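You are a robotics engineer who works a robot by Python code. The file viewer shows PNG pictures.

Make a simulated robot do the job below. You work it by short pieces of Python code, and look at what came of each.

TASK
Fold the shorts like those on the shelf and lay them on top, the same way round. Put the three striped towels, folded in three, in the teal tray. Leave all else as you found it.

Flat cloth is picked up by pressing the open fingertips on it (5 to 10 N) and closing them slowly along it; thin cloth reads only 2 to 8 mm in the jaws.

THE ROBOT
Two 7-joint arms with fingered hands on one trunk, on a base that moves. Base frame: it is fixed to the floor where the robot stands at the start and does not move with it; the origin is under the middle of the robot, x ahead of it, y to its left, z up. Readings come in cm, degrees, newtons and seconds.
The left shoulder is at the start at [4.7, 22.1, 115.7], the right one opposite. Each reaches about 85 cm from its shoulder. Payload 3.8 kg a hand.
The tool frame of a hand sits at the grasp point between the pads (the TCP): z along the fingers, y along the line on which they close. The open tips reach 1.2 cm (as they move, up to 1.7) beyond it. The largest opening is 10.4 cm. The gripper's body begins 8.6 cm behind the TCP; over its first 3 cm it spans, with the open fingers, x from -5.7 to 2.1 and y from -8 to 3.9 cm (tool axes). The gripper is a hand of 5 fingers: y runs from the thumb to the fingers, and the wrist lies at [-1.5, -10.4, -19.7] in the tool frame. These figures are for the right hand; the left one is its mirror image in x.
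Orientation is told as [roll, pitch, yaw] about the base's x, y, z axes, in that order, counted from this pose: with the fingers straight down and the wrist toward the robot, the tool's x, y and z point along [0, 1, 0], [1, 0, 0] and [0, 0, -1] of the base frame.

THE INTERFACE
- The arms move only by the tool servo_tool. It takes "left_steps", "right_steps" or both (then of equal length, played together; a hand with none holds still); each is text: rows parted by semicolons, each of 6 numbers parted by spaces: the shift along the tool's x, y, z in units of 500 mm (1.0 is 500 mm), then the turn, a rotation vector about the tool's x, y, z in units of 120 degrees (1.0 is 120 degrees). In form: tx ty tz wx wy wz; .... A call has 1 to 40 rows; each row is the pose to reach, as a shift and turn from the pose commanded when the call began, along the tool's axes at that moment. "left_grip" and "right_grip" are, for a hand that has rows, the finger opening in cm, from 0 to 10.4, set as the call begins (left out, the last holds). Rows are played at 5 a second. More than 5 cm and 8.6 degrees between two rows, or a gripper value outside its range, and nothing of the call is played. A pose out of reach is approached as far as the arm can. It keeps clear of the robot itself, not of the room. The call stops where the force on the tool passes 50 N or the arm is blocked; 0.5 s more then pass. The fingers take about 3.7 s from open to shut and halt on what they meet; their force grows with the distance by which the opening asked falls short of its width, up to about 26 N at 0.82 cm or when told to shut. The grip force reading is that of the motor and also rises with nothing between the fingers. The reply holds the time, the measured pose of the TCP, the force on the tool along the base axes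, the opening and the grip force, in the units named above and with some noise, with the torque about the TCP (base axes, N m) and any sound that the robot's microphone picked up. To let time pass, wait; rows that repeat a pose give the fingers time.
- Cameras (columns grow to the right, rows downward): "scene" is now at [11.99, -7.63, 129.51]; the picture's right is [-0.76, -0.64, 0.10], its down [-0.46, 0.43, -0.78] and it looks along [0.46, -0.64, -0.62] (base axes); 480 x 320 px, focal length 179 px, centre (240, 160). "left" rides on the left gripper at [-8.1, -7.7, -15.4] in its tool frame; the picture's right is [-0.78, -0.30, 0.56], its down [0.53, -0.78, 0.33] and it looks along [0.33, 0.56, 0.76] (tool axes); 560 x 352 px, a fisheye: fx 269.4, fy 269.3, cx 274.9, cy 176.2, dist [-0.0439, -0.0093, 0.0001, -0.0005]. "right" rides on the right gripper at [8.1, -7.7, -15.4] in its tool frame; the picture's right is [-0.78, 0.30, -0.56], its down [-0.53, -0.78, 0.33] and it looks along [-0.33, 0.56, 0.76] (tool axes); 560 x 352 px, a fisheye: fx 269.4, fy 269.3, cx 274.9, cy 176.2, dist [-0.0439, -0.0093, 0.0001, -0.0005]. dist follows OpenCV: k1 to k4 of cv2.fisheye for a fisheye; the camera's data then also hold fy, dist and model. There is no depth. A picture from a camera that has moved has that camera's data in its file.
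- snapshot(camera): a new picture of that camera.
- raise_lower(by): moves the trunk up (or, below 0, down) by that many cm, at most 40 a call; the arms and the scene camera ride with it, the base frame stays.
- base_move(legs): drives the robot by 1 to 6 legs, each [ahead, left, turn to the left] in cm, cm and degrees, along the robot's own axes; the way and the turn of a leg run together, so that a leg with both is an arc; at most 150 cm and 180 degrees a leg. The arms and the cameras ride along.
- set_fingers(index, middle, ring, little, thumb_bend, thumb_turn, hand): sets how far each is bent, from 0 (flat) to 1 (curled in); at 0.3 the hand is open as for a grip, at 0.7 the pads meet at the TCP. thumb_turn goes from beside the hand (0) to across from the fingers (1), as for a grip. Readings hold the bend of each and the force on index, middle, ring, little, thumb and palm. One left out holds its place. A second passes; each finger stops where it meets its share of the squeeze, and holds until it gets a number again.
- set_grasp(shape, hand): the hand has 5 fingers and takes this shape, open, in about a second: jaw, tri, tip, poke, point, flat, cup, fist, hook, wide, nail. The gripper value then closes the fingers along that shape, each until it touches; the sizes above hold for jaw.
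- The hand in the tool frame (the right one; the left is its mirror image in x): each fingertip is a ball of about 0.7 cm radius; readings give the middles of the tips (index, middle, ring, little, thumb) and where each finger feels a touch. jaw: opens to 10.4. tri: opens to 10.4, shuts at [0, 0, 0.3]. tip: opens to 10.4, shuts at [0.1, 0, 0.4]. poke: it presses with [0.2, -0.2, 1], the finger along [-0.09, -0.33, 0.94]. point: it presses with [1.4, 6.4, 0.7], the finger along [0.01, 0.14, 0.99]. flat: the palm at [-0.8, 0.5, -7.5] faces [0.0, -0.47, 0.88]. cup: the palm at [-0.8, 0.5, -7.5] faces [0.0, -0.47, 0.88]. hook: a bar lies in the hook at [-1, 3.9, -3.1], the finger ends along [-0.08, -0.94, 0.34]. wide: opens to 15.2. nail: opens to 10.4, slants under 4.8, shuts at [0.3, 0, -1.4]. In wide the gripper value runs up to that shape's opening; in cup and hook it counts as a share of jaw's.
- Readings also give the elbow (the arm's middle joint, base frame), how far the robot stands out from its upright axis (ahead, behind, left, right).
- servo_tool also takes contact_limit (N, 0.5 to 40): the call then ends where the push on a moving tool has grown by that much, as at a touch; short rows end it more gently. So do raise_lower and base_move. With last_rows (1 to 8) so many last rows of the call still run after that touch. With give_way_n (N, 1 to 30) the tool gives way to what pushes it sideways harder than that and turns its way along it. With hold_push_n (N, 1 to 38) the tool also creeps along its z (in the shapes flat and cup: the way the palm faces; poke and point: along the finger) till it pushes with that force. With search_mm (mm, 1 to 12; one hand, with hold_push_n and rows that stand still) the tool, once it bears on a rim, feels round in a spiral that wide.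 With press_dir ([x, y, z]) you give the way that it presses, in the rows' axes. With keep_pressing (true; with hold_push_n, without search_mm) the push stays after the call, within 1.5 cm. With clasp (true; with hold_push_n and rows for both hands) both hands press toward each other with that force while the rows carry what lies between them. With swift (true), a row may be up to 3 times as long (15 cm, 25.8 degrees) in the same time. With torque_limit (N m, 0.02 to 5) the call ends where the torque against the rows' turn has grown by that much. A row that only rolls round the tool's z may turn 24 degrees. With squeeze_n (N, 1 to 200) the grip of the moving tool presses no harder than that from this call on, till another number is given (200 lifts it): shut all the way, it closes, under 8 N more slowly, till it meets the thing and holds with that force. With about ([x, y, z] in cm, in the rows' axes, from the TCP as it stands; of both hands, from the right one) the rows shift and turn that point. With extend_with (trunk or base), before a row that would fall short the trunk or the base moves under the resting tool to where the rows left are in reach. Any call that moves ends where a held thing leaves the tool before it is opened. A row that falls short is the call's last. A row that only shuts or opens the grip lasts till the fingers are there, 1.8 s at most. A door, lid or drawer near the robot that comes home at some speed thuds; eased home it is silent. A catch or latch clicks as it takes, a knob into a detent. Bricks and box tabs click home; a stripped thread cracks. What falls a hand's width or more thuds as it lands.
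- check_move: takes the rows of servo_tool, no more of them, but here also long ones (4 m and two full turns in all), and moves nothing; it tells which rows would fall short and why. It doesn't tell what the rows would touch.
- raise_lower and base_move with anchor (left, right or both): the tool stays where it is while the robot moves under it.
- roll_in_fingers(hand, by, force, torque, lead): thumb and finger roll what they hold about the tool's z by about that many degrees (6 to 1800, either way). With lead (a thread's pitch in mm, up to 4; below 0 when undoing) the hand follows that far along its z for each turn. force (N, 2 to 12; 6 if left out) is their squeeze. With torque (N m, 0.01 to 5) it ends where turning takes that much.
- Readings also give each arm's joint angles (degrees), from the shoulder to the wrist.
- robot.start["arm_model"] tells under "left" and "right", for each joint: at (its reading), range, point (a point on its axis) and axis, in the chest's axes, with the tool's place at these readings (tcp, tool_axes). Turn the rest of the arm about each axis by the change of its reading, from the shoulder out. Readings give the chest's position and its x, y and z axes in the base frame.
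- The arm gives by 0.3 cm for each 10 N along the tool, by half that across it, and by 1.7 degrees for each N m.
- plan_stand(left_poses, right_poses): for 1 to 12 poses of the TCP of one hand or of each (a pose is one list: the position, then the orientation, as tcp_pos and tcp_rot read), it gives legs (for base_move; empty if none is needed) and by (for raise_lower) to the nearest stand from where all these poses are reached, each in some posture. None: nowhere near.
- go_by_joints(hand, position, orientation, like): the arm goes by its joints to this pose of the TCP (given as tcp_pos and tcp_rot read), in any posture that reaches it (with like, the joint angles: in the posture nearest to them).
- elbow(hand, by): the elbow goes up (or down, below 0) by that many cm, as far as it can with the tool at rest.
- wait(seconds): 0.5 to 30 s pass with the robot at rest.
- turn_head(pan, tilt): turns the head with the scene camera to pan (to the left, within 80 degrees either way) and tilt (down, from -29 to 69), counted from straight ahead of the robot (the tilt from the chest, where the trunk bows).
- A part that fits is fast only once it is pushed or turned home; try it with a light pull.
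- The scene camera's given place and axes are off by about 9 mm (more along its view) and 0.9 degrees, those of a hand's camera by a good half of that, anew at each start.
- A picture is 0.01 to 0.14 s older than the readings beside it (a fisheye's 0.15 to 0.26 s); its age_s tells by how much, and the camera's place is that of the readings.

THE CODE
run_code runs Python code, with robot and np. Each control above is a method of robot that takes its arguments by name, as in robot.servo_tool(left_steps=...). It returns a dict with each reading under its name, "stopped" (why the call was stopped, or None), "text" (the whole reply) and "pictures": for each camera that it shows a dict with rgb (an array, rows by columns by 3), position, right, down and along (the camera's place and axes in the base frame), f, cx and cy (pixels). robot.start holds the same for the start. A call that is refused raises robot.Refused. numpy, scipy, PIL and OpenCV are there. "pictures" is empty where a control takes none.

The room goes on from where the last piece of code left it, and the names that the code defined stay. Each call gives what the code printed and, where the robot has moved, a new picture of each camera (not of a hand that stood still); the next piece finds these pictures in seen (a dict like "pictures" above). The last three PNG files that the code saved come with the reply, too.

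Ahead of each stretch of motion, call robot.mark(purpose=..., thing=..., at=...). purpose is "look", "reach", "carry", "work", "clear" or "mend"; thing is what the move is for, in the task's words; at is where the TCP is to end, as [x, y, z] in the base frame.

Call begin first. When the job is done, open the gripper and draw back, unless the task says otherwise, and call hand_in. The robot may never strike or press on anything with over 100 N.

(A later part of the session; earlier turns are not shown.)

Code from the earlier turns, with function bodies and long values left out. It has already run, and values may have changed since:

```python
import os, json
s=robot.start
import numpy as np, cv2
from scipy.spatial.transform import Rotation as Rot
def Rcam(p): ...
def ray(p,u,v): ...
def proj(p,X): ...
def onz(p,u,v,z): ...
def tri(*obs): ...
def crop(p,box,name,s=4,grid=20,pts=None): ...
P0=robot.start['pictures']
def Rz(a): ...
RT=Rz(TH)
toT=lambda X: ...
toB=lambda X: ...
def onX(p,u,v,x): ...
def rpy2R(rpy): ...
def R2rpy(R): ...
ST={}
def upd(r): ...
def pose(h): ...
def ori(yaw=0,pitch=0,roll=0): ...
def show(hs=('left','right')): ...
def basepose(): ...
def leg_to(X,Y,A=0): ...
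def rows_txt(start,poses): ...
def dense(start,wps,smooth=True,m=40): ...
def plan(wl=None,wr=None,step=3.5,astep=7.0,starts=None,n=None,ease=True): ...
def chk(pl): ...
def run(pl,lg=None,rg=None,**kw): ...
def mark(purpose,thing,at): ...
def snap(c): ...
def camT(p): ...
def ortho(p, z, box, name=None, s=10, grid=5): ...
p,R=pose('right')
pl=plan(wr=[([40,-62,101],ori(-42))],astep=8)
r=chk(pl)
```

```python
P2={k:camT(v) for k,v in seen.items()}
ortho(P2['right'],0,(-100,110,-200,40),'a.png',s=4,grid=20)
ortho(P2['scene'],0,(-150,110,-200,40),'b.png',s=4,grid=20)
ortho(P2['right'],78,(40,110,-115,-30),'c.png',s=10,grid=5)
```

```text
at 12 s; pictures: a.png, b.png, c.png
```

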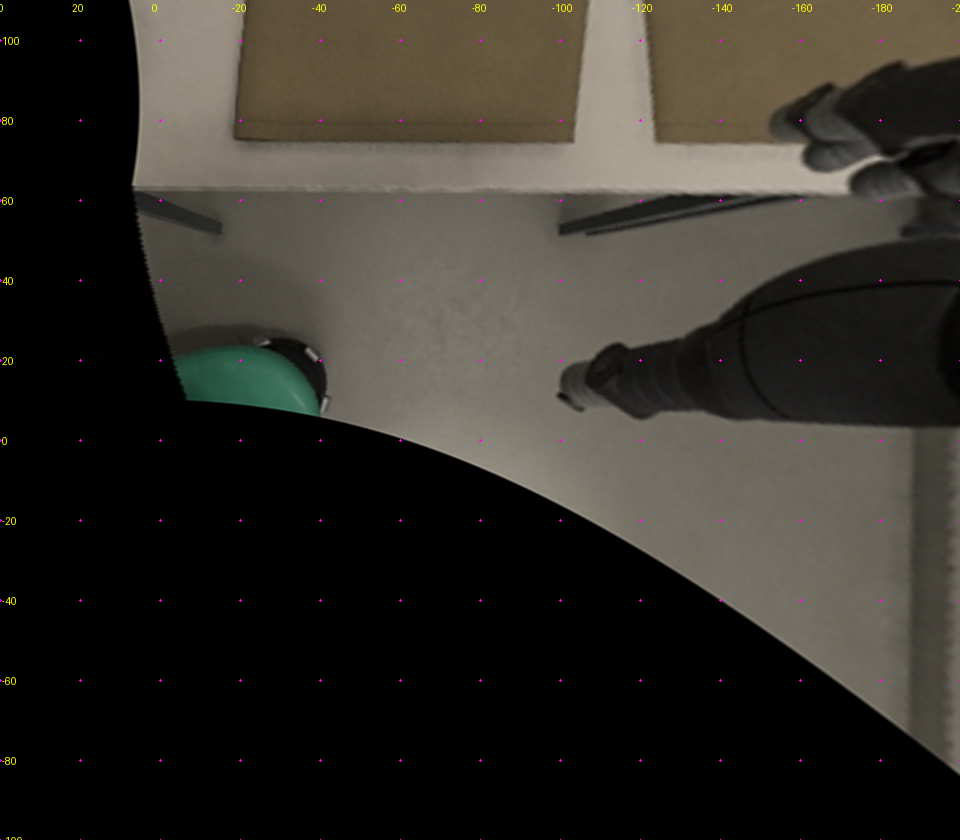

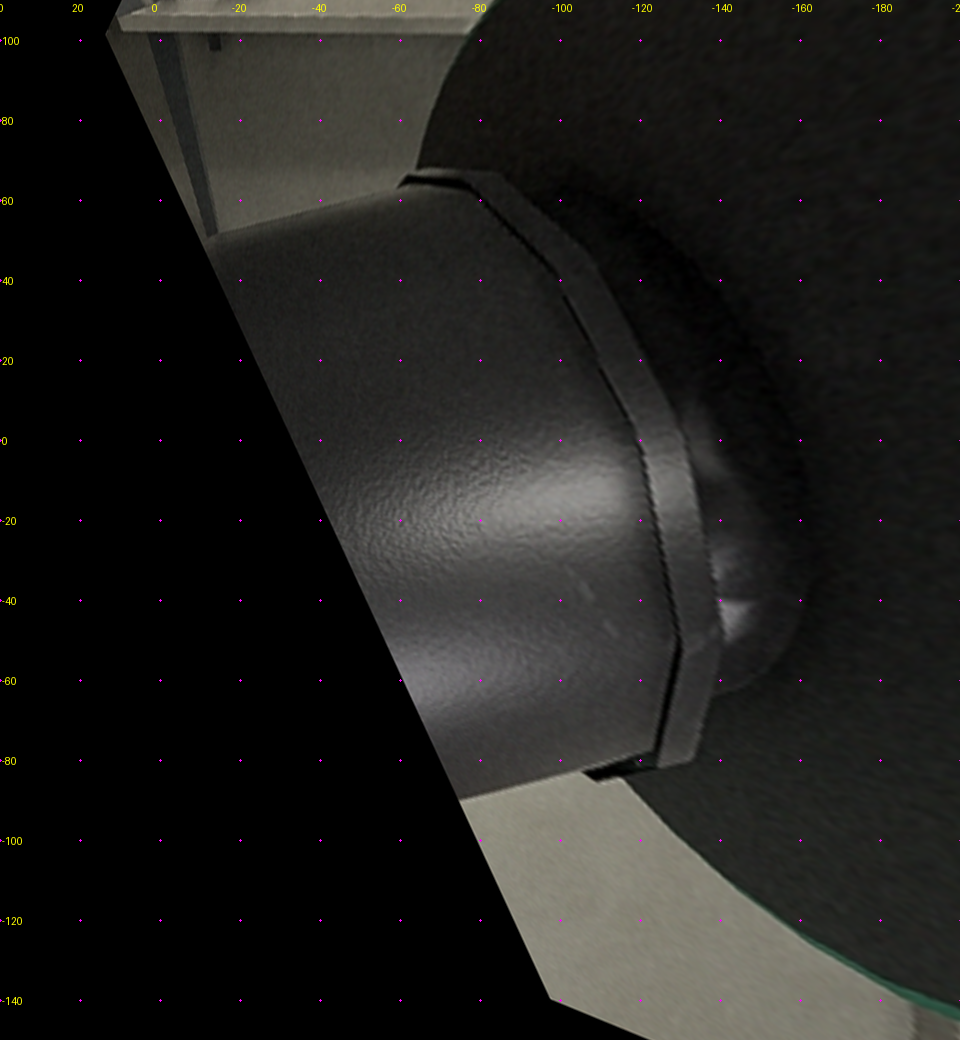

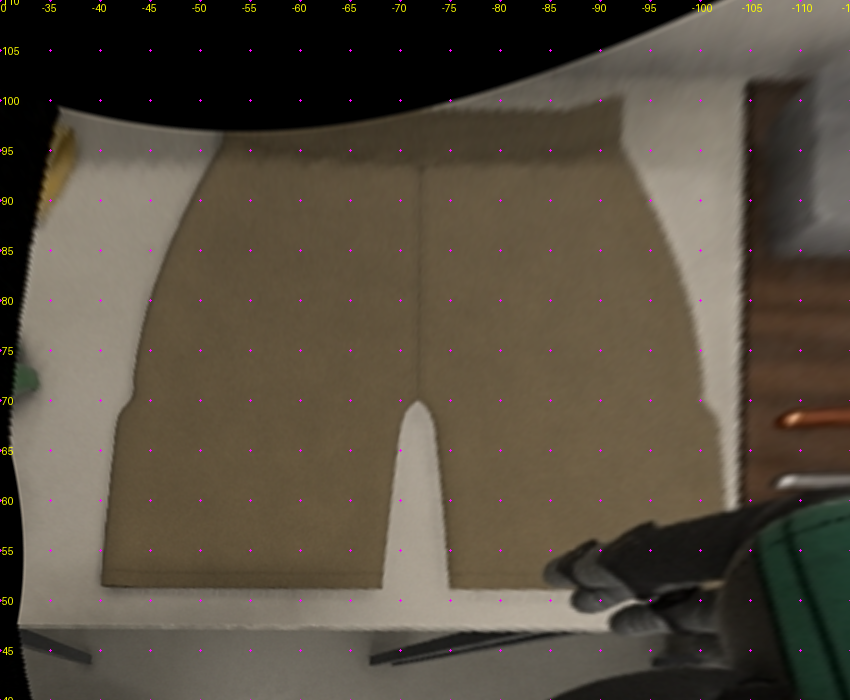

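```python
CAMS={'right':dict(pos=np.array([8.1,-7.7,-15.4]),R=None),'left':dict(pos=np.array([-8.1,-7.7,-15.4]),R=None)}
for h in CAMS:
    p=P0[h]; Rt=rpy2R(s[h+'_tcp_rot']); CAMS[h]['R']=Rt.T@Rcam(p); CAMS[h]['pos']=Rt.T@(p['position']-np.array(s[h+'_tcp_pos'])); CAMS[h]['p']={k:v for k,v in p.items() if k!='rgb'}
def vcam(h,p,R):
    c=dict(CAMS[h]['p']); Rc=R@CAMS[h]['R']; c['position']=p+R@CAMS[h]['pos']; c['right'],c['down'],c['along']=Rc.T; return c
def visible(h,uv):
    u,v=uv[...,0],uv[...,1]
    if h=='left': u=555-u
    return (u>10)&(v>5)&(v<345)&(np.hypot(u-275,v-176)<265)&~((u>230)&(v>120))
tg=np.array([[-5,-50,15],[-35,-50,15],[-5,-85,15],[-35,-85,15.]])
p,R=pose('right'); res=[]
for yaw in range(-130,-20,10):
  for pit in range(-40,70,10):
    for rol in range(-60,70,10):
        Rn=ori(yaw,pit,rol); c=vcam('right',p,Rn)
        if visible('right',proj(c,tg)).all(): res.append((np.degrees(Rot.from_matrix(R.T@Rn).magnitude()),yaw,pit,rol))
res.sort(); print(res[:10])
for a,yaw,pit,rol in res[:6]:
    print(yaw,pit,rol); r=chk(plan(wr=[([34,-64,101],ori(yaw,pit,rol))],astep=8))
```

```text
[(np.float64(26.155741635474715), -30, 20, -10), (np.float64(28.423837366040527), -50, 20, -20), (np.float64(28.57669398487864), -40, 20, -20), (np.float64(31.54651367353898), -60, 20, -20), (np.float64(31.828214310289106), -40, 10, -30), (np.float64(31.95810033709924), -30, 20, -20), (np.float64(31.962900141598638), -50, 10, -30), (np.float64(34.69596703686443), -30, 30, -10), (np.float64(35.00208376869852), -60, 10, -30), (np.float64(35.69040794856047), -50, 20, -30)]
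-30 20 -10
every row is in reach
right fingertips at the last pose, as now bent (base frame): [[15.2, -75.2, 98.6], [14.0, -76.4, 98.8], [12.9, -77.6, 99.4], [12.4, -78.8, 101.5], [7.6, -67.3, 102.9]]
-50 20 -20
every row is in reach
right fingertips at the last pose, as now bent (base frame): [[13.6, -76.3, 98.6], [12.2, -77.1, 99.0], [10.9, -78.0, 99.9], [10.4, -78.8, 102.1], [9.2, -66.3, 102.9]]
-40 20 -20
every row is in reach
right fingertips at the last pose, as now bent (base frame): [[14.4, -75.8, 98.6], [13.1, -76.9, 99.0], [12.0, -77.9, 99.9], [11.7, -78.8, 102.1], [8.3, -66.8, 102.9]]
-60 20 -20
right hand would fall short: row 5 (row 5: joint 1, 6 at its end (1 is at the shoulder); short by 0.7 cm and 4.0 degrees; another posture of the arm reaches the last pose; with extend_with the robot looks for a place from which the rows are in reach)
right fingertips at the last pose, as now bent (base frame): [[12.7, -76.6, 98.6], [11.2, -77.2, 99.0], [9.8, -77.8, 99.9], [9.2, -78.5, 102.1], [10.2, -66.0, 102.9]]
-40 10 -30
every row is in reach
right fingertips at the last pose, as now bent (base frame): [[14.5, -76.2, 99.4], [13.3, -77.1, 100.2], [12.3, -78.0, 101.4], [12.1, -78.3, 103.8], [8.2, -66.6, 101.9]]
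-30 20 -20
every row is in reach
right fingertips at the last pose, as now bent (base frame): [[15.1, -75.2, 98.6], [14.0, -76.5, 99.0], [13.1, -77.7, 99.9], [13.0, -78.6, 102.1], [7.6, -67.3, 102.9]]
at 12 s; pictures: scene
```

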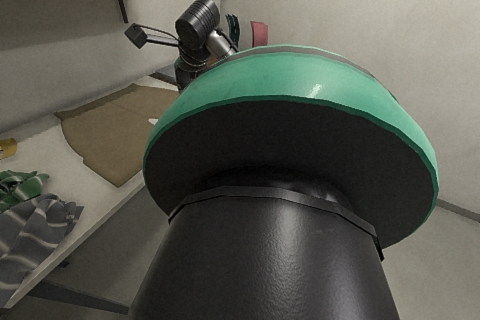

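```python
pl=plan(wr=[([34,-64,101],ori(-40,22,-20))],astep=8)
mark('look','the floor beside the table',[34,-64,101])
run(pl); show(['right'])
```

```text
t 13.3 stopped None
right [ 34.03 -63.93 100.98] [-20.3  22.1 -40.2] F [-0.12 -0.57  0.  ] open 10.37 gf 0.1 ff [0.1, 0.0, 0.0, 0.0, 0.0, 0.0] elb [  5.73 -65.49 110.61] q [-59.6, 58.6, 88.3, 126.2, 66.2, -115.3, 39.6]
at 13 s; pictures: scene, right
```

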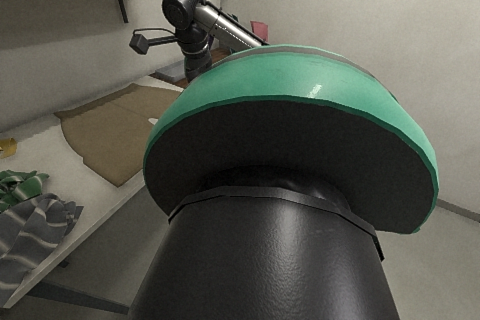

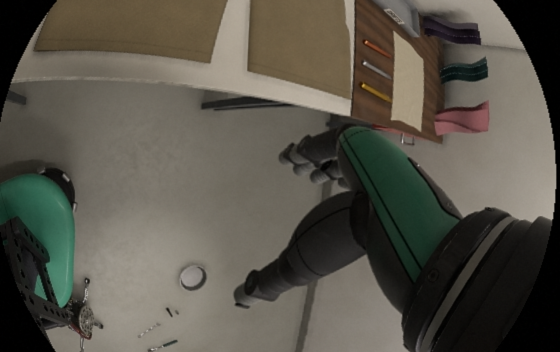

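```python
P3={k:camT(v) for k,v in seen.items()}
ortho(P3['right'],0,(-100,70,-150,20),'a.png',s=6,grid=10)
crop(P3['right'],(0,150,240,352),'b.png',5)
print(basepose(), ST['stands out'])
```

```text
(np.float64(0.42275823274827834), np.float64(-16.892701840636494), np.float64(14.4)) [61.0, 36.0, 31.0, 62.0]
at 13 s; pictures: a.png, b.png
```

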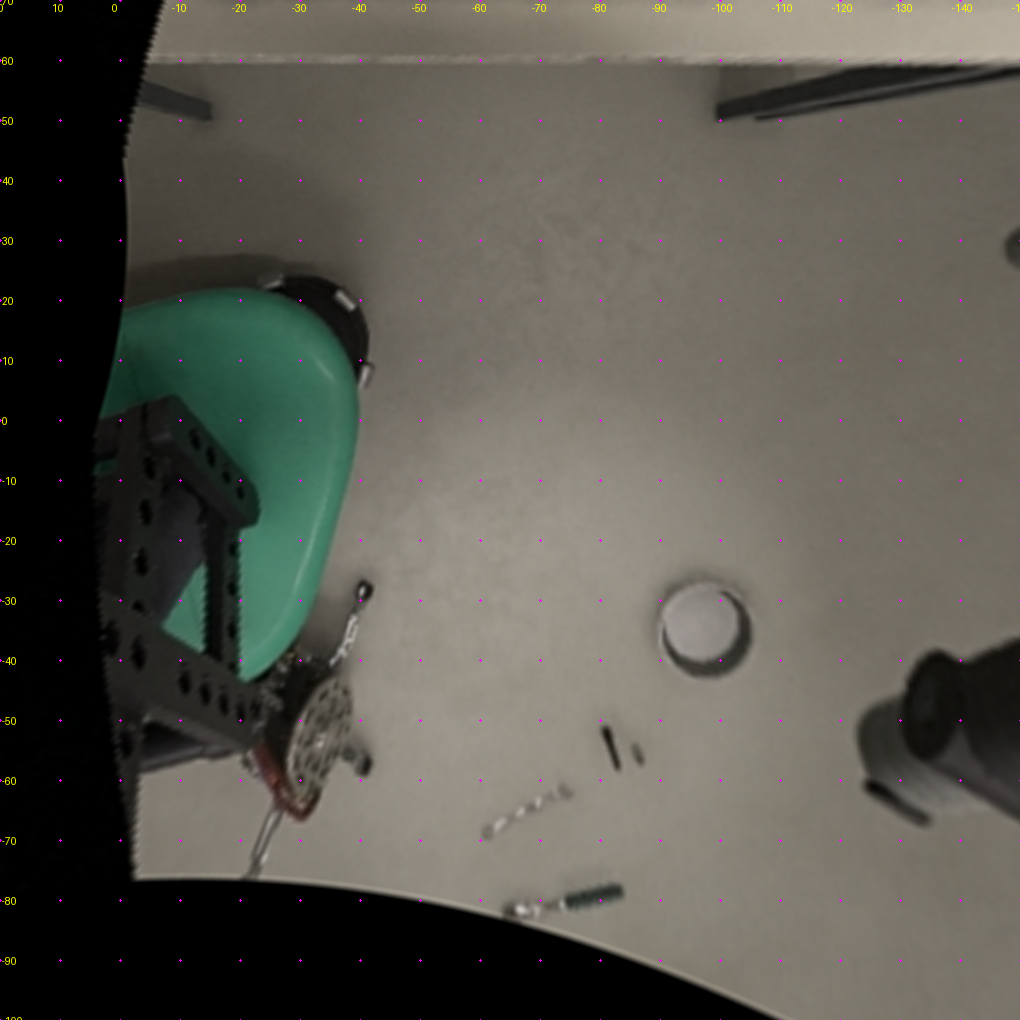

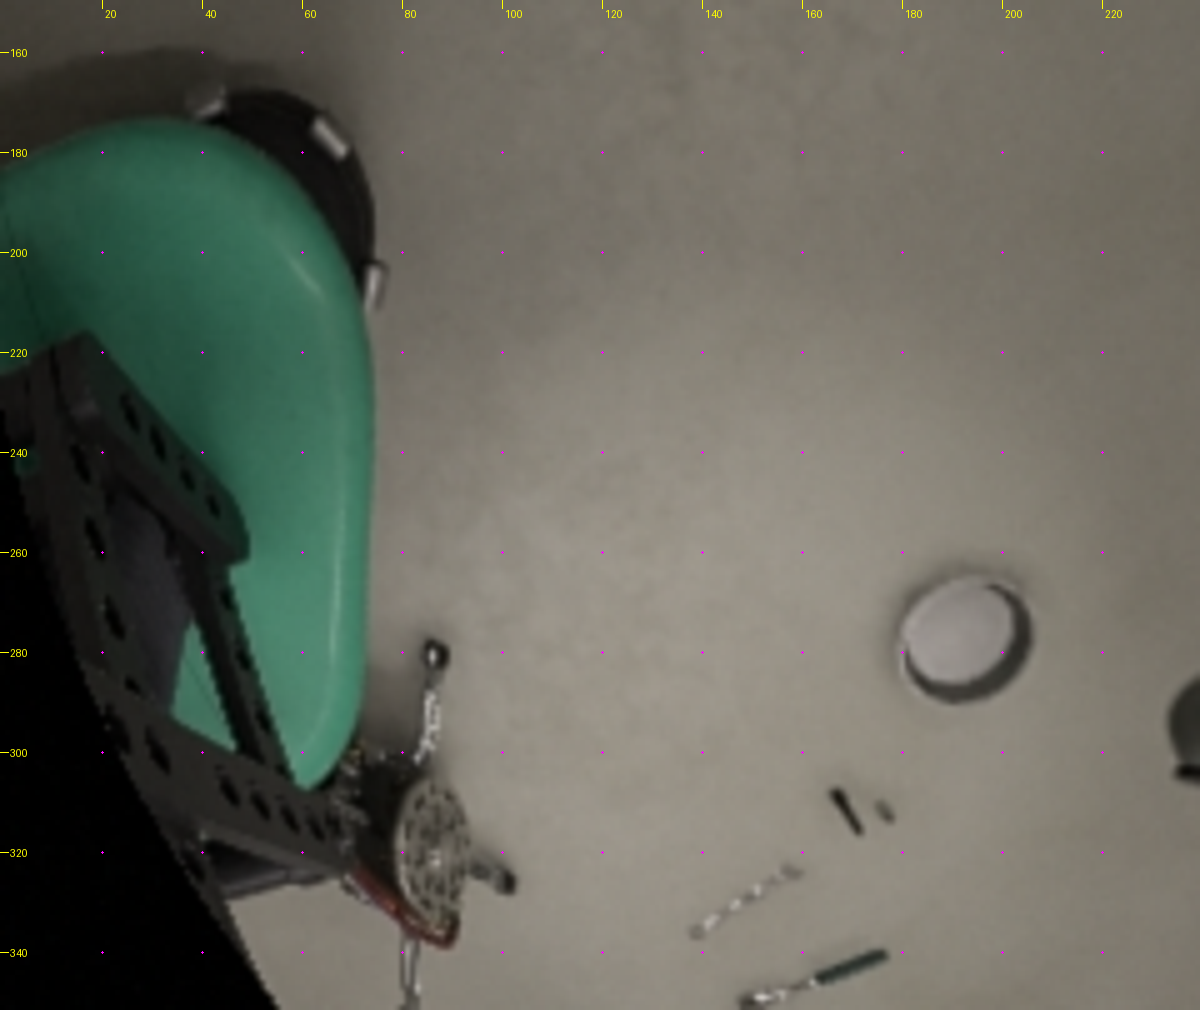

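```python
mark('look','the shorts on the shelf',pose('right')[0]+[0,0,20])
r=upd(robot.raise_lower(by=20)); show(); print(ST['chest position'],ST['chest axes'],ST['stands out'],ST['trunk travel left (down, up)'])
def rel(p,yaw=0,pitch=0,roll=0):
    x,y,a=basepose(); Rb=Rz(np.radians(a)); return (np.array([x,y,0])+Rb@np.array(p,float), Rb@ori(yaw,pitch,roll))
pl=plan(wl=[rel([35,36,104],-10)],wr=[rel([35,-36,104],10)],step=4.5,astep=8); r=chk(pl)
```

```text
t 16.4 stopped None
left [ 54.82 -13.85 121.75] [ 0.1  0.1 14.5] F [-0.19  0.25  0.2 ] open 10.37 gf 0.0 ff [0.1, 0.0, 0.1, 0.0, 0.0, 0.0] elb [ 24.05  10.95 142.28] q [102.0, 3.6, -96.4, 75.9, -112.9, 77.0, -103.5]
right [ 34.   -64.05 120.83] [-20.3  22.2 -40.3] F [-0.44 -0.26  0.1 ] open 10.37 gf 0.0 ff [0.0, 0.1, 0.0, 0.0, 0.1, 0.0] elb [  5.75 -66.74 131.19] q [-60.3, 64.8, 79.1, 121.5, 63.4, -115.1, 42.1]
[-7.96, -15.78, 136.56] [[0.9967, -0.081, -0.0022], [0.081, 0.9967, 0.0003], [0.0021, -0.0005, 1.0]] [61.0, 36.0, 31.0, 62.0] [-43.4, 2.2]
every row is in reach
left fingertips at the last pose, as now bent (base frame): [[38.1, 15.0, 103.8], [38.6, 16.6, 103.7], [39.1, 18.2, 104.1], [39.2, 19.7, 106.0], [26.9, 18.5, 103.9]]
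right fingertips at the last pose, as now bent (base frame): [[32.6, -53.5, 104.0], [32.9, -55.2, 103.9], [33.1, -56.9, 104.3], [33.0, -58.4, 106.2], [21.0, -55.2, 104.0]]
at 16 s; pictures: scene, right, left
```

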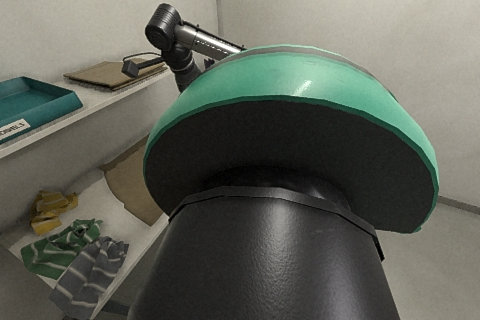

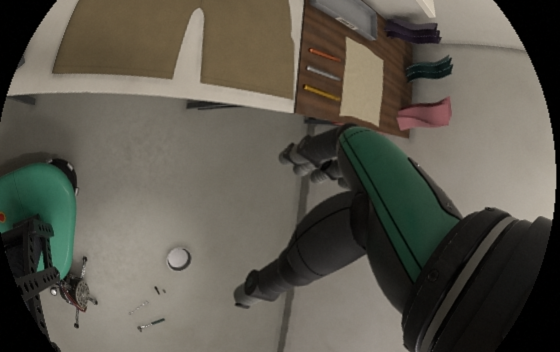

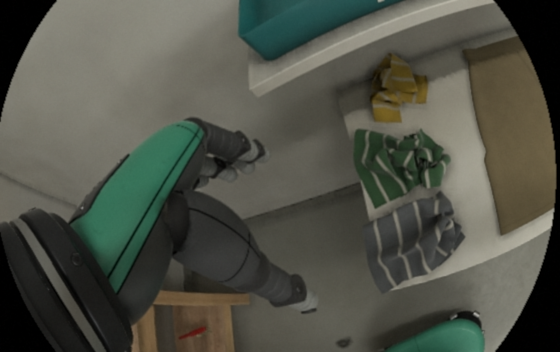

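```python
lib3='''
from scipy.optimize import least_squares
AM=robot.start['arm_model']
def chest():
    return toT(ST['chest position']), RT.T@np.array(ST['chest axes']).T
def fk(h,q,ch=None):
    m=AM[h]; R=np.eye(3); t=np.zeros(3); pts=[]
    for i in range(7):
        a=np.array(m['axis'][i]); a=a/np.linalg.norm(a); p=np.array(m['point'][i]); pts.append(R@p+t)
        Ri=Rot.from_rotvec(a*np.radians(q[i]-m['at'][i])).as_matrix(); t=t+R@(p-Ri@p); R=R@Ri
    tcp=R@np.array(m['tcp'])+t; Rt=R@np.array(m['tool_axes']).T
    c,Rc=ch or chest()
    return Rc@tcp+c, Rc@Rt, np.array(pts)@Rc.T+c
def ik(h,p,R,q0,ch=None,w=0.02):
    rg=np.array(AM[h]['range']); q0=np.clip(q0,rg[:,0]+.5,rg[:,1]-.5)
    def f(q):
        a,B,_=fk(h,q,ch); return np.concatenate([a-p,np.degrees(Rot.from_matrix(R.T@B).as_rotvec())*.3,w*(q-q0)*.1])
    r=least_squares(f,q0,bounds=(rg[:,0],rg[:,1]),max_nfev=60); return r.x,np.linalg.norm(r.fun[:6])
'''
open('lib3.py','w').write(lib3); exec(lib3)
for h in ('left','right'):
    a,B,pts=fk(h,ST[h+'_joint angles']); print(a,R2rpy(B),pose(h)[0]); print(pts); print('in tool',(pts-a)@B)
for h,tgt,q0 in (('left',rel([35,36,104],-10),[0,30,-30,100,-60,80,0]),('right',rel([35,-36,104],10),[0,30,30,100,60,-80,0]),('left',rel([35,36,104],-10),ST['left_joint angles'])):
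    q,e=ik(h,*tgt,np.array(q0,float)); print(h,q,e,fk(h,q)[2][3])
```

```text
[ 54.86 -13.8  121.79] [ 0.01  0.08 14.5 ] [ 54.82 -13.85 121.75]
[[ -2.32  -1.78 136.58]
 [ -4.03   4.9  136.58]
 [  4.13   7.56 138.38]
 [ 24.12  10.97 142.3 ]
 [ 32.27   3.72 142.5 ]
 [ 44.4  -14.96 141.53]
 [ 47.59 -14.13 137.13]]
in tool [[ 25.95 -52.37 -14.72]
 [ 32.85 -52.35 -14.72]
 [ 33.39 -43.79 -16.53]
 [ 31.68 -23.59 -20.47]
 [ 22.63 -17.52 -20.69]
 [  1.5  -10.44 -19.73]
 [  1.5   -7.14 -15.34]]
[ 33.96 -64.03 120.85] [-20.36  22.13 -40.36] [ 34.   -64.05 120.83]
[[  5.22 -31.24 136.58]
 [  6.94 -37.94 136.57]
 [  5.76 -46.42 134.72]
 [  5.8  -66.78 131.23]
 [ 16.08 -65.91 134.73]
 [ 35.58 -58.25 142.39]
 [ 35.74 -60.39 137.34]]
in tool [[  6.56 -45.88  -0.65]
 [  2.08 -40.65  -1.25]
 [ -4.7  -35.7    1.25]
 [-19.83 -22.14   5.  ]
 [-15.04 -16.72  -3.15]
 [ -1.5  -10.44 -19.73]
 [ -1.5   -7.14 -15.33]]
left [-39.84  54.28  28.47 129.38  53.47 -57.76   8.92] 0.0037827878694962546 [-18.07  26.64 122.73]
right [-22.14  28.94  26.99 129.06  44.97 -77.49  -9.61] 0.0007741875319616079 [  3.96 -54.49 112.52]
left [  82.09  103.48 -108.13  129.36 -125.14   35.01 -148.84] 0.0025186819252499522 [-15.26  32.02 136.24]
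at 16 s; pictures: none, as the robot has not moved
```

```python
tgt=rel([35,36,104],-10)
qn,e=ik('left',*tgt,np.array([-22,29,27,129,45,-77,-10.])); print(qn,e)
q0=np.array(ST['left_joint angles'])
for f in np.linspace(0,1,11):
    a,B,pts=fk('left',q0+(qn-q0)*f); print(round(f,1),a,R2rpy(B),'wrist',pts[5],'elbow',pts[3])
print(tgt[0])
```

```text
[-22.27  28.8   26.8  129.38  44.65 -77.48  -9.3 ] 2.380032990858322e-05
0.0 [ 54.86 -13.8  121.79] [ 0.01  0.08 14.5 ] wrist [ 44.4  -14.96 141.53] elbow [ 24.12  10.97 142.3 ]
0.1 [ 47.99 -27.21 121.98] [-36.62  22.63   5.23] wrist [ 42.93 -14.64 139.79] elbow [ 24.36  12.36 136.61]
0.2 [ 44.11 -33.45 131.26] [-82.64  39.48 -14.81] wrist [ 42.01 -12.45 138.7 ] elbow [ 23.43  13.59 130.91]
0.3 [ 45.8  -29.89 142.32] [-138.34   41.35  -45.15] wrist [ 41.45  -8.5  137.41] elbow [ 21.32  14.65 125.44]
0.4 [ 51.22 -18.25 148.13] [175.22  26.71 -64.98] wrist [ 40.72  -3.17 135.37] elbow [ 18.08  15.53 120.46]
0.5 [ 56.24  -3.01 145.7 ] [140.76   5.89 -68.44] wrist [ 39.2    3.01 132.52] elbow [ 13.83  16.22 116.21]
0.6 [ 57.44  11.17 136.61] [109.53 -13.02 -59.95] wrist [ 36.4    9.4  129.21] elbow [  8.73  16.75 112.94]
0.7 [ 53.71  21.36 124.83] [ 76.44 -24.28 -42.1 ] wrist [ 32.16  15.44 126.08] elbow [  3.02  17.14 110.84]
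0.8 [ 45.99  26.77 114.22] [ 43.8  -24.35 -20.85] wrist [ 26.74  20.65 123.83] elbow [ -3.    17.43 110.05]
0.9 [ 36.05  28.13 107.06] [ 17.89 -14.83  -4.52] wrist [ 20.71  24.68 122.98] elbow [ -9.    17.68 110.62]
1.0 [ 25.37  26.68 104.  ] [-0.  -0.   4.4] wrist [ 14.84  27.37 123.73] elbow [-14.65  17.93 112.51]
[ 25.37  26.68 104.  ]
at 16 s; pictures: none, as the robot has not moved
```

```python
pl=plan(wl=[([38,10,112],ori(8))],wr=[rel([35,-36,104],10)],step=4.5,astep=8)
mark('reach','the shorts',pl['right'][1][-1][0])
run(pl); show()
pB=toB(tgt[0]); oB=R2rpy(RT@tgt[1])
mark('reach','the shorts',tgt[0])
try:
    r=upd(robot.go_by_joints(hand='left',position=[float(v) for v in pB],orientation=[float(v) for v in oB],like=[float(v) for v in qn])); show()
except robot.Refused as e: print('refused',e)
```

```text
t 19.5 stopped None
left [ 37.88  10.09 112.12] [-0.   0.1  8.1] F [0.12 0.25 0.3 ] open 10.37 gf 0.0 ff [0.0, 0.1, 0.0, 0.0, 0.0, 0.0] elb [  4.42  32.93 137.9 ] q [98.8, 64.2, -108.0, 129.0, -128.4, 63.0, -110.1]
right [ 43.26 -42.9  104.2 ] [-0.1 -0.3 24.7] F [ 0.07 -0.19 -0.1 ] open 10.39 gf 0.0 ff [0.1, 0.0, 0.1, 0.0, 0.0, 0.0] elb [  5.34 -64.36 123.8 ] q [-42.2, 56.7, 29.9, 129.4, 54.7, -55.8, 9.9]
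t 25.0 stopped None
left [ 25.31  26.68 104.09] [-0.2  0.   4.6] F [ 0.34  0.54 -0.1 ] open 10.37 gf 0.0 ff [0.0, 0.1, 0.1, 0.0, 0.0, 0.0] elb [-14.68  18.11 112.62] q [-22.4, 29.3, 27.0, 129.4, 45.1, -77.5, -8.7]
right [ 43.28 -42.94 104.26] [-0.1 -0.3 24.7] F [-0.28 -0.1   0.1 ] open 10.39 gf 0.1 ff [0.0, 0.0, 0.1, 0.1, 0.1, 0.0] elb [  5.38 -64.46 124.02] q [-42.6, 57.1, 30.2, 129.4, 54.8, -55.6, 10.2]
at 25 s; pictures: scene, right, left
```

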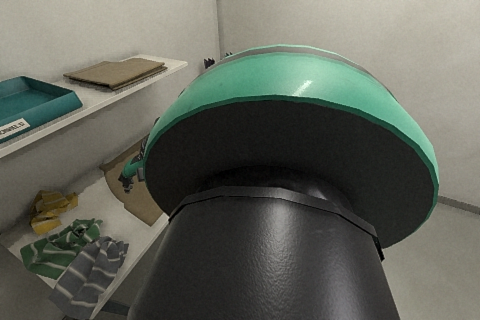

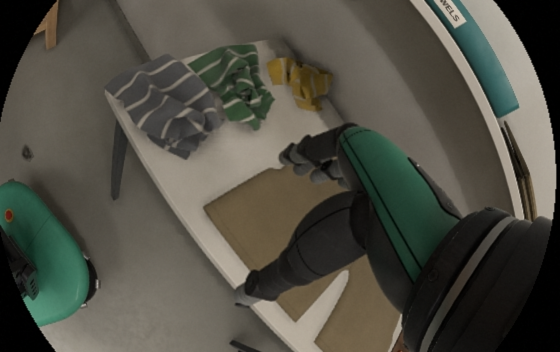

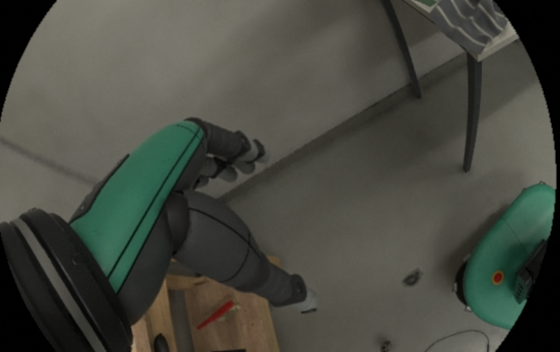

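```python
def legs_via(pts):
    x,y,a=basepose(); L=[]
    for X,Y,A in pts:
        d=np.array([X-x,Y-y,0])@Rz(np.radians(a)); th=np.radians(A-a)
        if abs(th)>1e-3:   # a leg with a turn is an arc
            M=np.array([[np.sin(th),-(1-np.cos(th))],[1-np.cos(th),np.sin(th)]])/th; d=np.linalg.solve(M,d[:2])
        L.append([float(d[0]),float(d[1]),float(A-a)]); x,y,a=X,Y,A
    return L
L=legs_via([(15,-20,8),(17,-70,0)]); print(L)
mark('reach','the shorts',[52,-106,104])
r=upd(robot.base_move(legs=L)); print(r['stopped'],basepose())
mark('look','the shorts on the shelf',pose('right')[0])
r=upd(robot.turn_head(pan=0,tilt=42)); show()
```

```text
[[13.701841472478794, -5.872666375455982, -6.4], [-1.493908812720869, -50.05836862185471, -8.0]]
None (np.float64(16.59864598846381), np.float64(-71.08904171072821), np.float64(0.10000000000000142))
t 32.5 stopped None
left [ 51.46 -34.7  104.1 ] [ 0.   0.  -9.5] F [0.19 0.38 0.  ] open 10.37 gf 0.0 ff [0.0, 0.0, 0.0, 0.1, 0.0, 0.0] elb [ 10.5  -33.27 112.62] q [-22.4, 29.4, 26.9, 129.4, 44.9, -77.4, -8.9]
right [  51.94 -106.63  104.27] [-0.1 -0.3 10.7] F [-0.13  0.06 -0.1 ] open 10.39 gf 0.1 ff [0.0, 0.1, 0.0, 0.1, 0.0, 0.0] elb [   9.99 -118.4   124.  ] q [-42.6, 57.0, 30.3, 129.5, 54.8, -55.6, 10.2]
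at 32 s; pictures: scene, right, left
```

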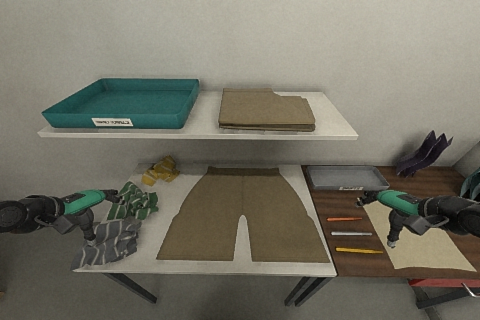

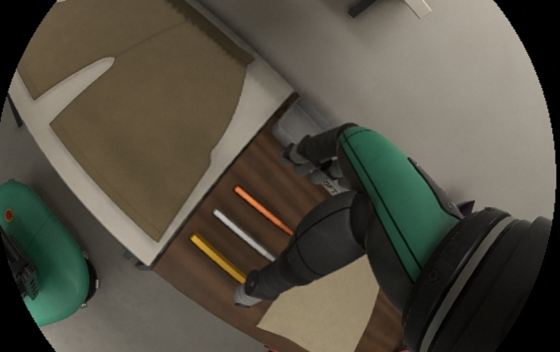

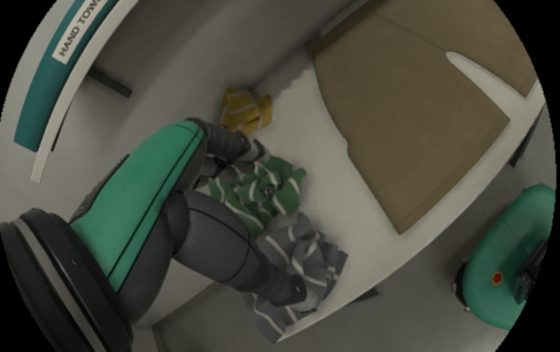

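```python
def avg(c,n=6):
    ps=[snap(c) for i in range(n)]; p=camT(ps[-1]); p['rgb']=np.clip(np.mean([q['rgb'].astype(float) for q in ps],0)+.5,0,255).astype(np.uint8); return p
def gam(p,g=0.7,k=1.0):
    q=dict(p); q['rgb']=np.clip(255*(p['rgb']/255.*k)**g,0,255).astype(np.uint8); return q
S4=avg('scene',10); R4=avg('right',4); L4=avg('left',4); print(S4['position'])
crop(gam(S4,0.9,1.5),(205,78,335,145),'a.png',10,10)
ortho(gam(S4,0.9,1.3),122,(68,108,-115,-5),'b.png',s=12)
ortho(gam(S4,0.9,1.3),78,(42,108,-115,-2),'c.png',s=12)
```

```text
[ 26.1  -70.84 149.73]
at 32 s; pictures: a.png, b.png, c.png
```

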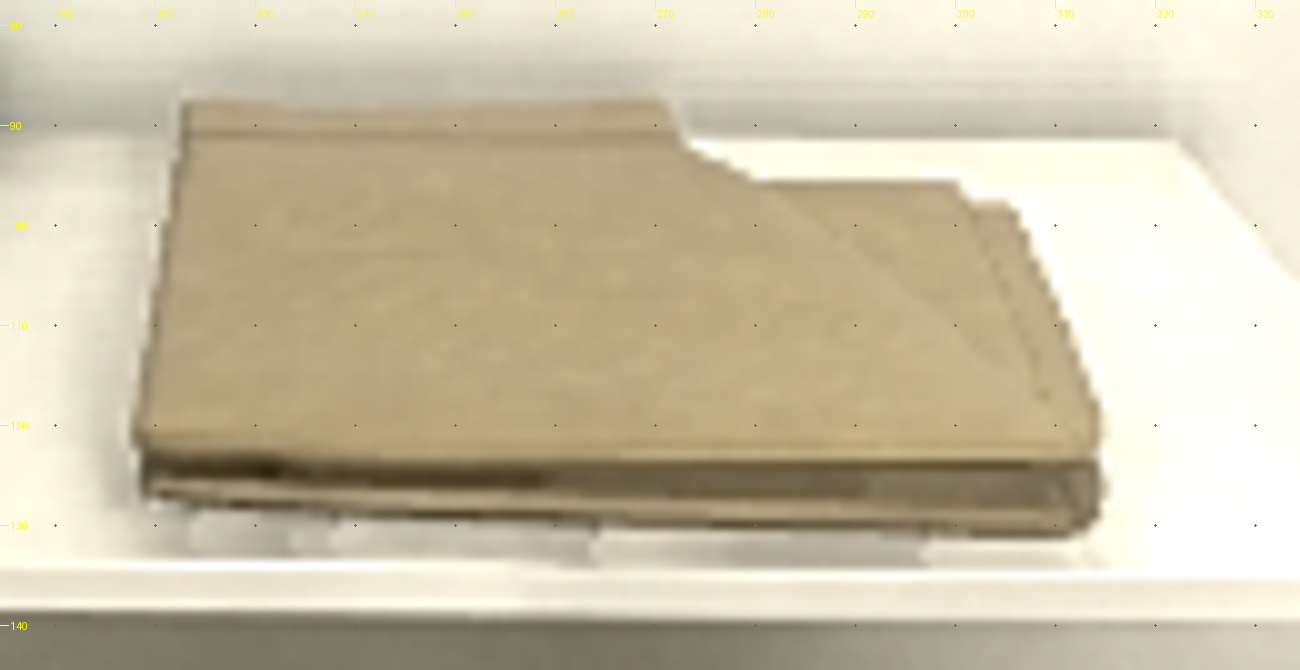

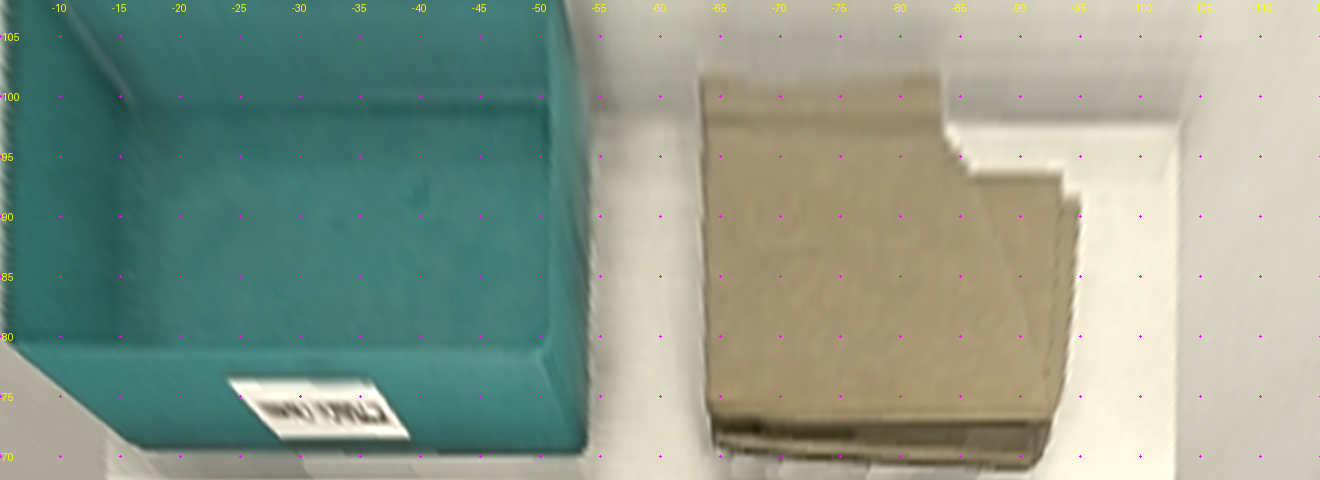

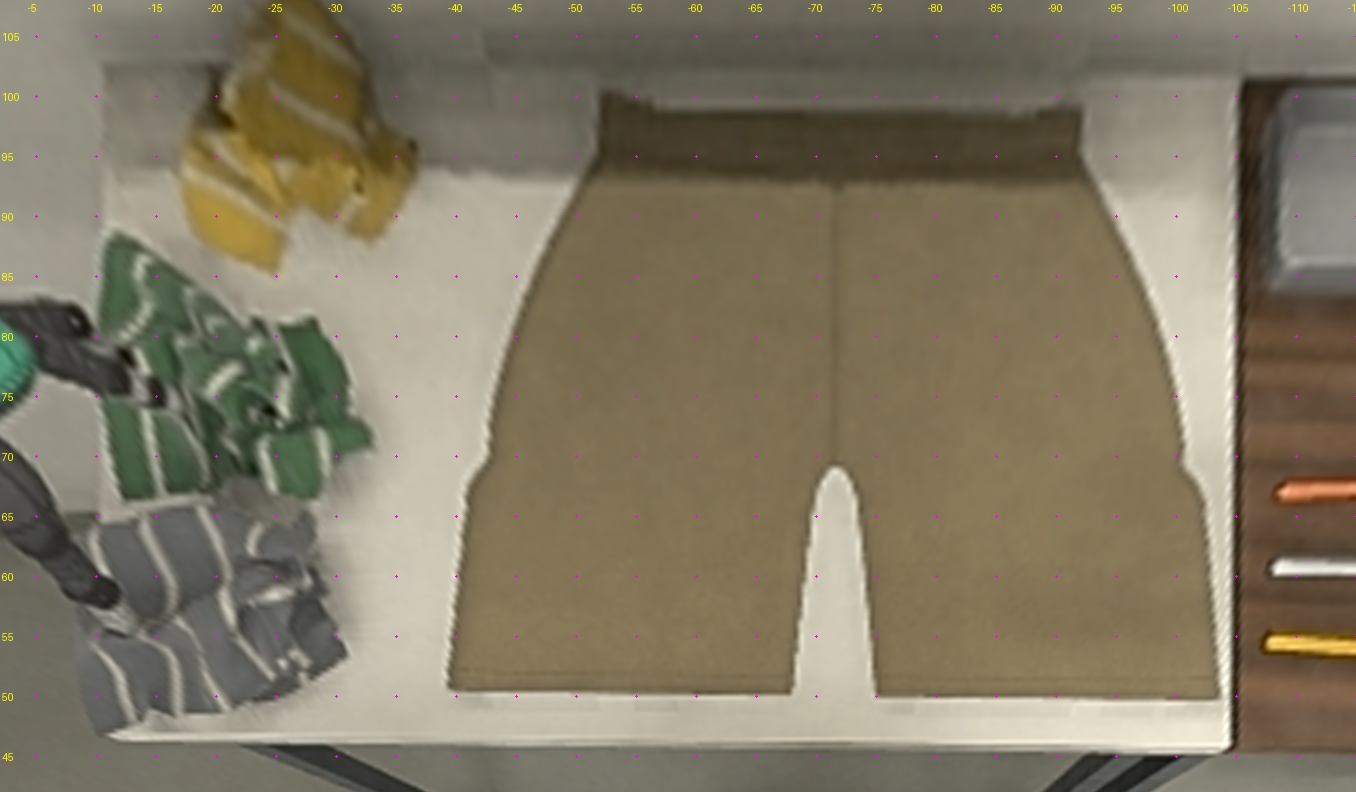

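```python
print(sorted(os.listdir('pics'))[:80])
crop(gam(P0['scene'],0.8,1.5),(265,28,350,65),'a.png',14,10)
crop(gam(S4,1.0,1.25),(210,80,325,140),'b.png',11,0)
```

```text
['000_left.json', '000_left.png', '000_right.json', '000_right.png', '000_scene.json', '000_scene.png', '001_left.json', '001_left.png', '001_right.json', '001_right.png', '001_scene.json', '001_scene.png', '003_left.json', '003_left.png', '003_right.json', '003_right.png', '003_scene.json', '003_scene.png', '006_left.json', '006_left.png', '006_right.json', '006_right.png', '006_scene.json', '006_scene.png', '008_left.json', '008_left.png', '008_right.json', '008_right.png', '008_scene.json', '008_scene.png', '011_left.json', '011_left.png', '011_right.json', '011_right.png', '011_scene.json', '011_scene.png', '018_left.json', '018_left.png', '018_right.json', '018_right.png', '018_scene.json', '018_scene.png', '020_left.json', '020_left.png', '020_right.json', '020_right.png', '020_scene.json', '020_scene.png', '023_left.json', '023_left.png', '023_right.json', '023_right.png', '023_scene.json', '023_scene.png', '026_left.json', '026_left.png', '026_right.json', '026_right.png', '026_scene.json', '026_scene.png', '029_left.json', '029_left.png', '029_right.json', '029_right.png', '029_scene.json', '029_scene.png', '030_scene.json', '030_scene.png', '031_scene.json', '031_scene.png', '032_scene.json', '032_scene.png', '033_scene.json', '033_scene.png', '034_scene.json', '034_scene.png', '035_scene.json', '035_scene.png', '036_scene.json', '036_scene.png']
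at 32 s; pictures: a.png, b.png
```

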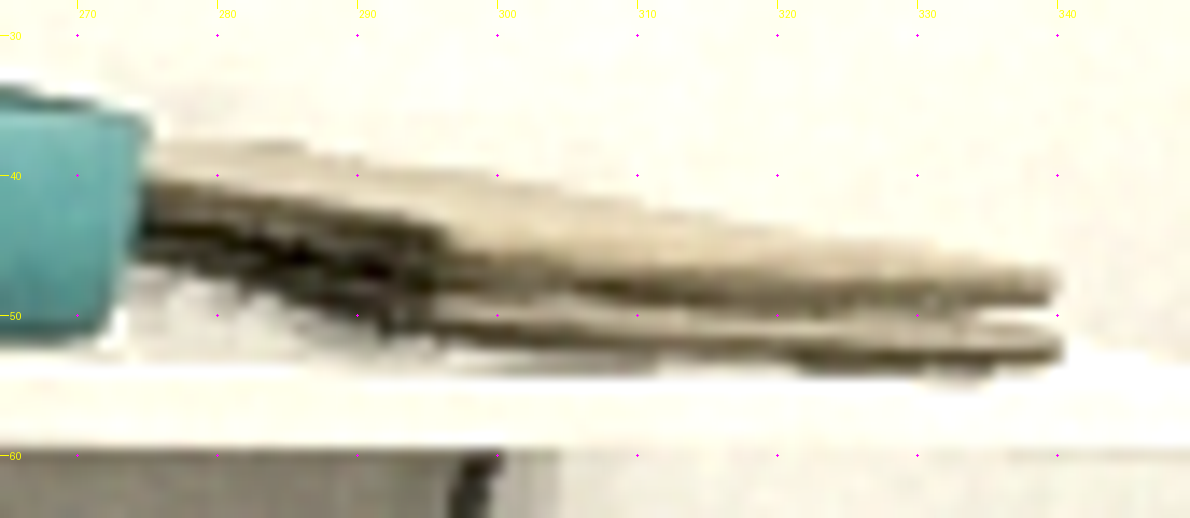

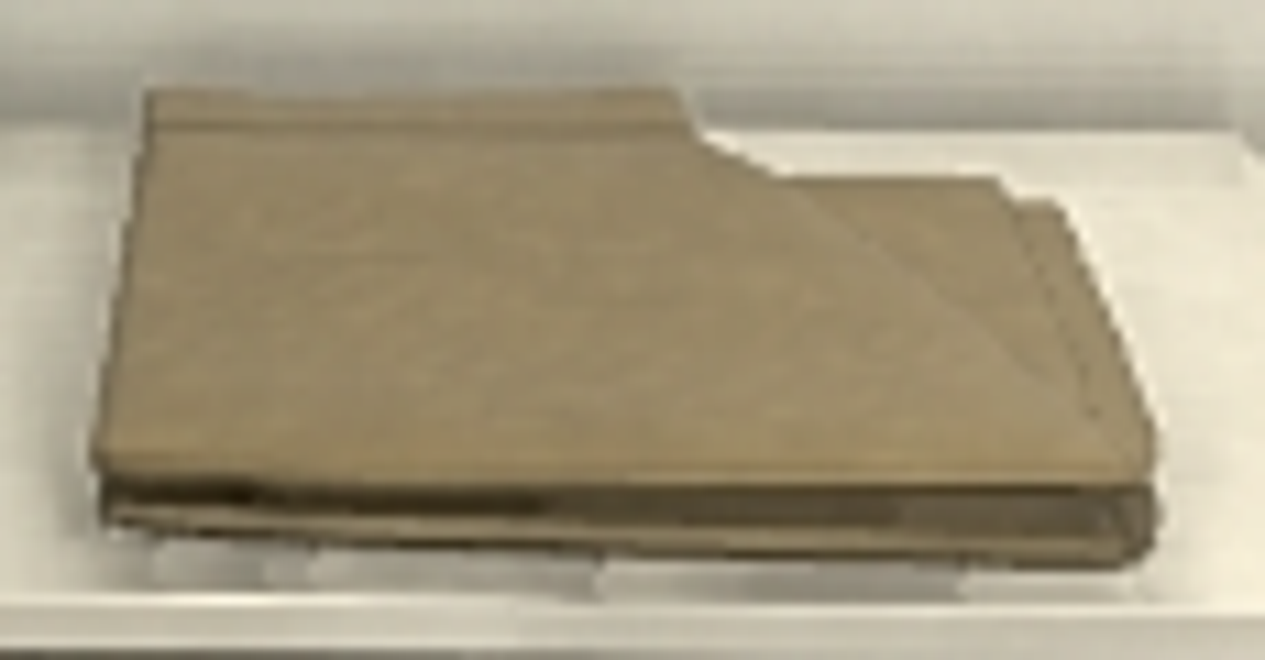

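```python
lib4='''
def o3(h,yaw,tilt=0,lean=0):
    # tilt>0: the wrist leans to the index side (about the closing axis); lean>0: the wrist leans to the thumb side
    sg=1 if h=='right' else -1
    return ori(yaw)@Rot.from_euler('y',-sg*tilt,degrees=True).as_matrix()@Rot.from_euler('x',-lean,degrees=True).as_matrix()
def chest_at(X,Y,A,z):
    cx=np.interp(z,[116.2,136.56],[0.84,-2.87]); pt=np.interp(z,[116.2,136.56],[7.5,0.1])
    Rb=Rz(np.radians(A)); return np.array([X,Y,0])+Rb@np.array([cx,0,z]), Rb@Rot.from_euler('y',pt,degrees=True).as_matrix()
def armpts(h,q,ch=None):
    a,B,pts=fk(h,q,ch); sg=1 if h=='right' else -1; out=[]
    for p0,p1,r in ((pts[1],pts[3],6),(pts[3],pts[4],5.5),(pts[4],pts[5],4.0),(pts[5]+(pts[5]-pts[6])*0.5,a+B@[-1.5*sg,-2,-9.5],4.5),(a+B@[-1.5*sg,0,-9],a+B@[-1*sg,1,-3],3.8),(a+B@[8.1*sg,-7.7,-15.4],a+B@[8.1*sg,-8,-16.5],2.5)):
        for f in np.linspace(0,1,6): out.append(np.append(p0+(p1-p0)*f,r))
    return np.array(out)
def boxd(P,lo,hi):
    d=np.maximum(np.maximum(np.array(lo)-P[:,:3],P[:,:3]-np.array(hi)),0); return (np.linalg.norm(d,axis=1)-P[:,3]).min()
SHELF=([72.5,-112,117.5],[105,-10,120.5]); TABLE=([46,-200,74],[105,-10,78]); WALL=([104,-300,0],[120,300,300]); TRAY=([73,-55,120],[104,-13,126])
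def clear(h,q,ch=None):
    P=armpts(h,q,ch); return np.round([boxd(P,*SHELF),boxd(P[:24],*TABLE),boxd(P,*WALL)],1)
def armgap(ql,qr,ch=None):
    A=armpts('left',ql,ch); B=armpts('right',qr,ch)
    return (np.linalg.norm(A[:,None,:3]-B[None,:,:3],axis=2)-A[:,None,3]-B[None,:,3]).min()
def sim(pl,ch=None,q0=None,every=1):
    q={h:np.array((q0 or {}).get(h,ST[h+'_joint angles']),float) for h in ('left','right')}
    n=len(list(pl.values())[0][1])
    for i in range(n):
        t=''
        for h in pl:
            p,R=pl[h][1][i]; q[h],e=ik(h,p,R,q[h],ch)
            t+=f" | {h[0]} {np.round(p).astype(int)} e{e:.1f} q{np.round(q[h]).astype(int)} el{np.round(fk(h,q[h],ch)[2][3]).astype(int)} c{clear(h,q[h],ch)}"
        if i%every==0 or i==n-1: print(i,t,'gap %.1f'%armgap(q['left'],q['right'],ch))
    return q
'''
open('lib4.py','w').write(lib4); exec(lib4)
np.set_printoptions(linewidth=220)
print(o3('right',90,25)@[-1.5,-10.4,-19.7], o3('left',-90,0,25)@[1.5,-10.4,-19.7])
YC=-71.7
def foldpath(gl,gr,N=12):
    wl=[];wr=[]
    for t in np.linspace(0,1,N+1)[1:]:
        c=(1-np.cos(np.pi*t))/2*0.5+t*0.5; sn=np.sin(np.pi*t)
        wl.append(([gl[0],gl[1]+(2*(YC-gl[1]))*c,79+16*sn+1.5*t],o3('left',-80-10*t,0,25*t)))
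        wr.append(([gr[0],gr[1]+(2*(YC-gr[1]))*c,79+10.5*sn+1.5*t],o3('right',80+15*t,25+8*sn,10*t)))
    return wl,wr
gl=[55.5,-44,79]; gr=[93,-55,79]
wl,wr=foldpath(gl,gr)
ch=chest_at(30,-64,10,124)
st={'left':(np.array(gl,float),o3('left',-80)),'right':(np.array(gr,float),o3('right',80,25))}
q0={h:ik(h,*st[h],np.array([10,45,20,90,45,-50,0.]),ch)[0] for h in st}; print(q0)
pl=plan(wl,wr,starts=st); q=sim(pl,ch,q0,2)
```

```text
[ -6.97 -10.4   18.49] [ 1.5  17.75 13.46]
{'left': array([ -6.84,  45.71, -19.79, 118.92,  68.95, -68.56, -63.39]), 'right': array([ 41.93,   1.68, -30.42,  54.19,  35.88, -46.02, -62.46])}
0  | l [ 56 -45  80] e0.0 q[ -6  46 -20 121  69 -70 -61] el[ 25 -22 102] c[18.8  7.4 42.9] | r [ 93 -56  80] e0.0 q[ 41   3 -30  58  36 -47 -62] el[ 56 -82 102] c[12.7  6.6  7.4] gap 20.1
2  | l [ 56 -49  86] e0.0 q[ -3  44 -21 129  69 -74 -53] el[ 26 -22 102] c[16.  12.5 42.9] | r [ 93 -58  83] e0.0 q[ 38   9 -29  69  38 -52 -64] el[ 56 -85 101] c[ 9.8 10.   7.6] gap 19.3
4  | l [ 56 -54  90] e0.0 q[  3  39 -26 134  66 -78 -44] el[ 29 -24 100] c[14.2 16.8 42.9] | r [ 93 -61  86] e0.0 q[ 36  14 -27  77  43 -55 -66] el[ 55 -88 101] c[ 7.4 12.7  7.8] gap 18.3
6  | l [ 56 -60  93] e0.0 q[ 10  30 -34 135  60 -82 -36] el[ 32 -28  98] c[13.3 17.7 42.9] | r [ 93 -65  89] e0.0 q[ 34  19 -24  83  48 -58 -70] el[ 54 -91 101] c[ 5.7 14.8  7.9] gap 17.3
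8  | l [ 56 -66  95] e0.0 q[ 15  20 -42 133  53 -83 -30] el[ 35 -32  97] c[12.9 15.4 42.9] | r [ 93 -68  90] e0.0 q[ 32  24 -20  86  55 -59 -76] el[ 54 -93 101] c[ 4.8 16.   8. ] gap 15.0
10  | l [ 56 -73  96] e0.0 q[ 18  11 -50 127  47 -82 -27] el[ 37 -37  96] c[12.7 13.8 42.8] | r [ 93 -72  90] e0.0 q[ 30  28 -16  86  63 -61 -82] el[ 53 -95 101] c[ 4.6 16.3  8. ] gap 11.5
12  | l [ 56 -80  95] e0.0 q[ 19   3 -57 118  41 -76 -27] el[ 38 -41  96] c[12.9 13.3 42.8] | r [ 93 -76  90] e0.0 q[ 29  31 -12  83  70 -64 -90] el[ 53 -97 102] c[ 5.2 15.8  8. ] gap 7.6
14  | l [ 56 -86  93] e0.0 q[ 19  -4 -61 107  38 -69 -30] el[ 39 -45  96] c[13.6 13.4 42.7] | r [ 93 -80  88] e0.0 q[ 29  32  -9  78  76 -67 -98] el[ 52 -98 102] c[ 6.6 14.4  8. ] gap 4.0
16  | l [ 56 -92  89] e0.0 q[ 18 -11 -64  93  38 -59 -35] el[ 39 -48  97] c[15.6 13.6 42.7] | r [ 93 -84  86] e0.0 q[  30   33   -8   69   81  -70 -107] el[ 53 -98 103] c[ 8.8 12.3  7.9] gap 1.7
18  | l [ 56 -97  85] e0.0 q[ 18 -18 -66  75  43 -48 -44] el[ 39 -52  98] c[19.  10.1 42.6] | r [ 93 -87  83] e0.0 q[  35   33   -8   56   83  -74 -116] el[ 55 -98 104] c[11.6  9.4  7.8] gap 1.9
20  | l [ 56 -99  80] e0.0 q[ 20 -23 -68  59  54 -38 -57] el[ 40 -54  99] c[22.6  5.8 42.5] | r [ 93 -88  80] e0.0 q[  41   31   -9   42   84  -77 -125] el[ 57 -97 105] c[12.2  6.8  7.7] gap 5.9
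at 32 s; pictures: none, as the robot has not moved
```

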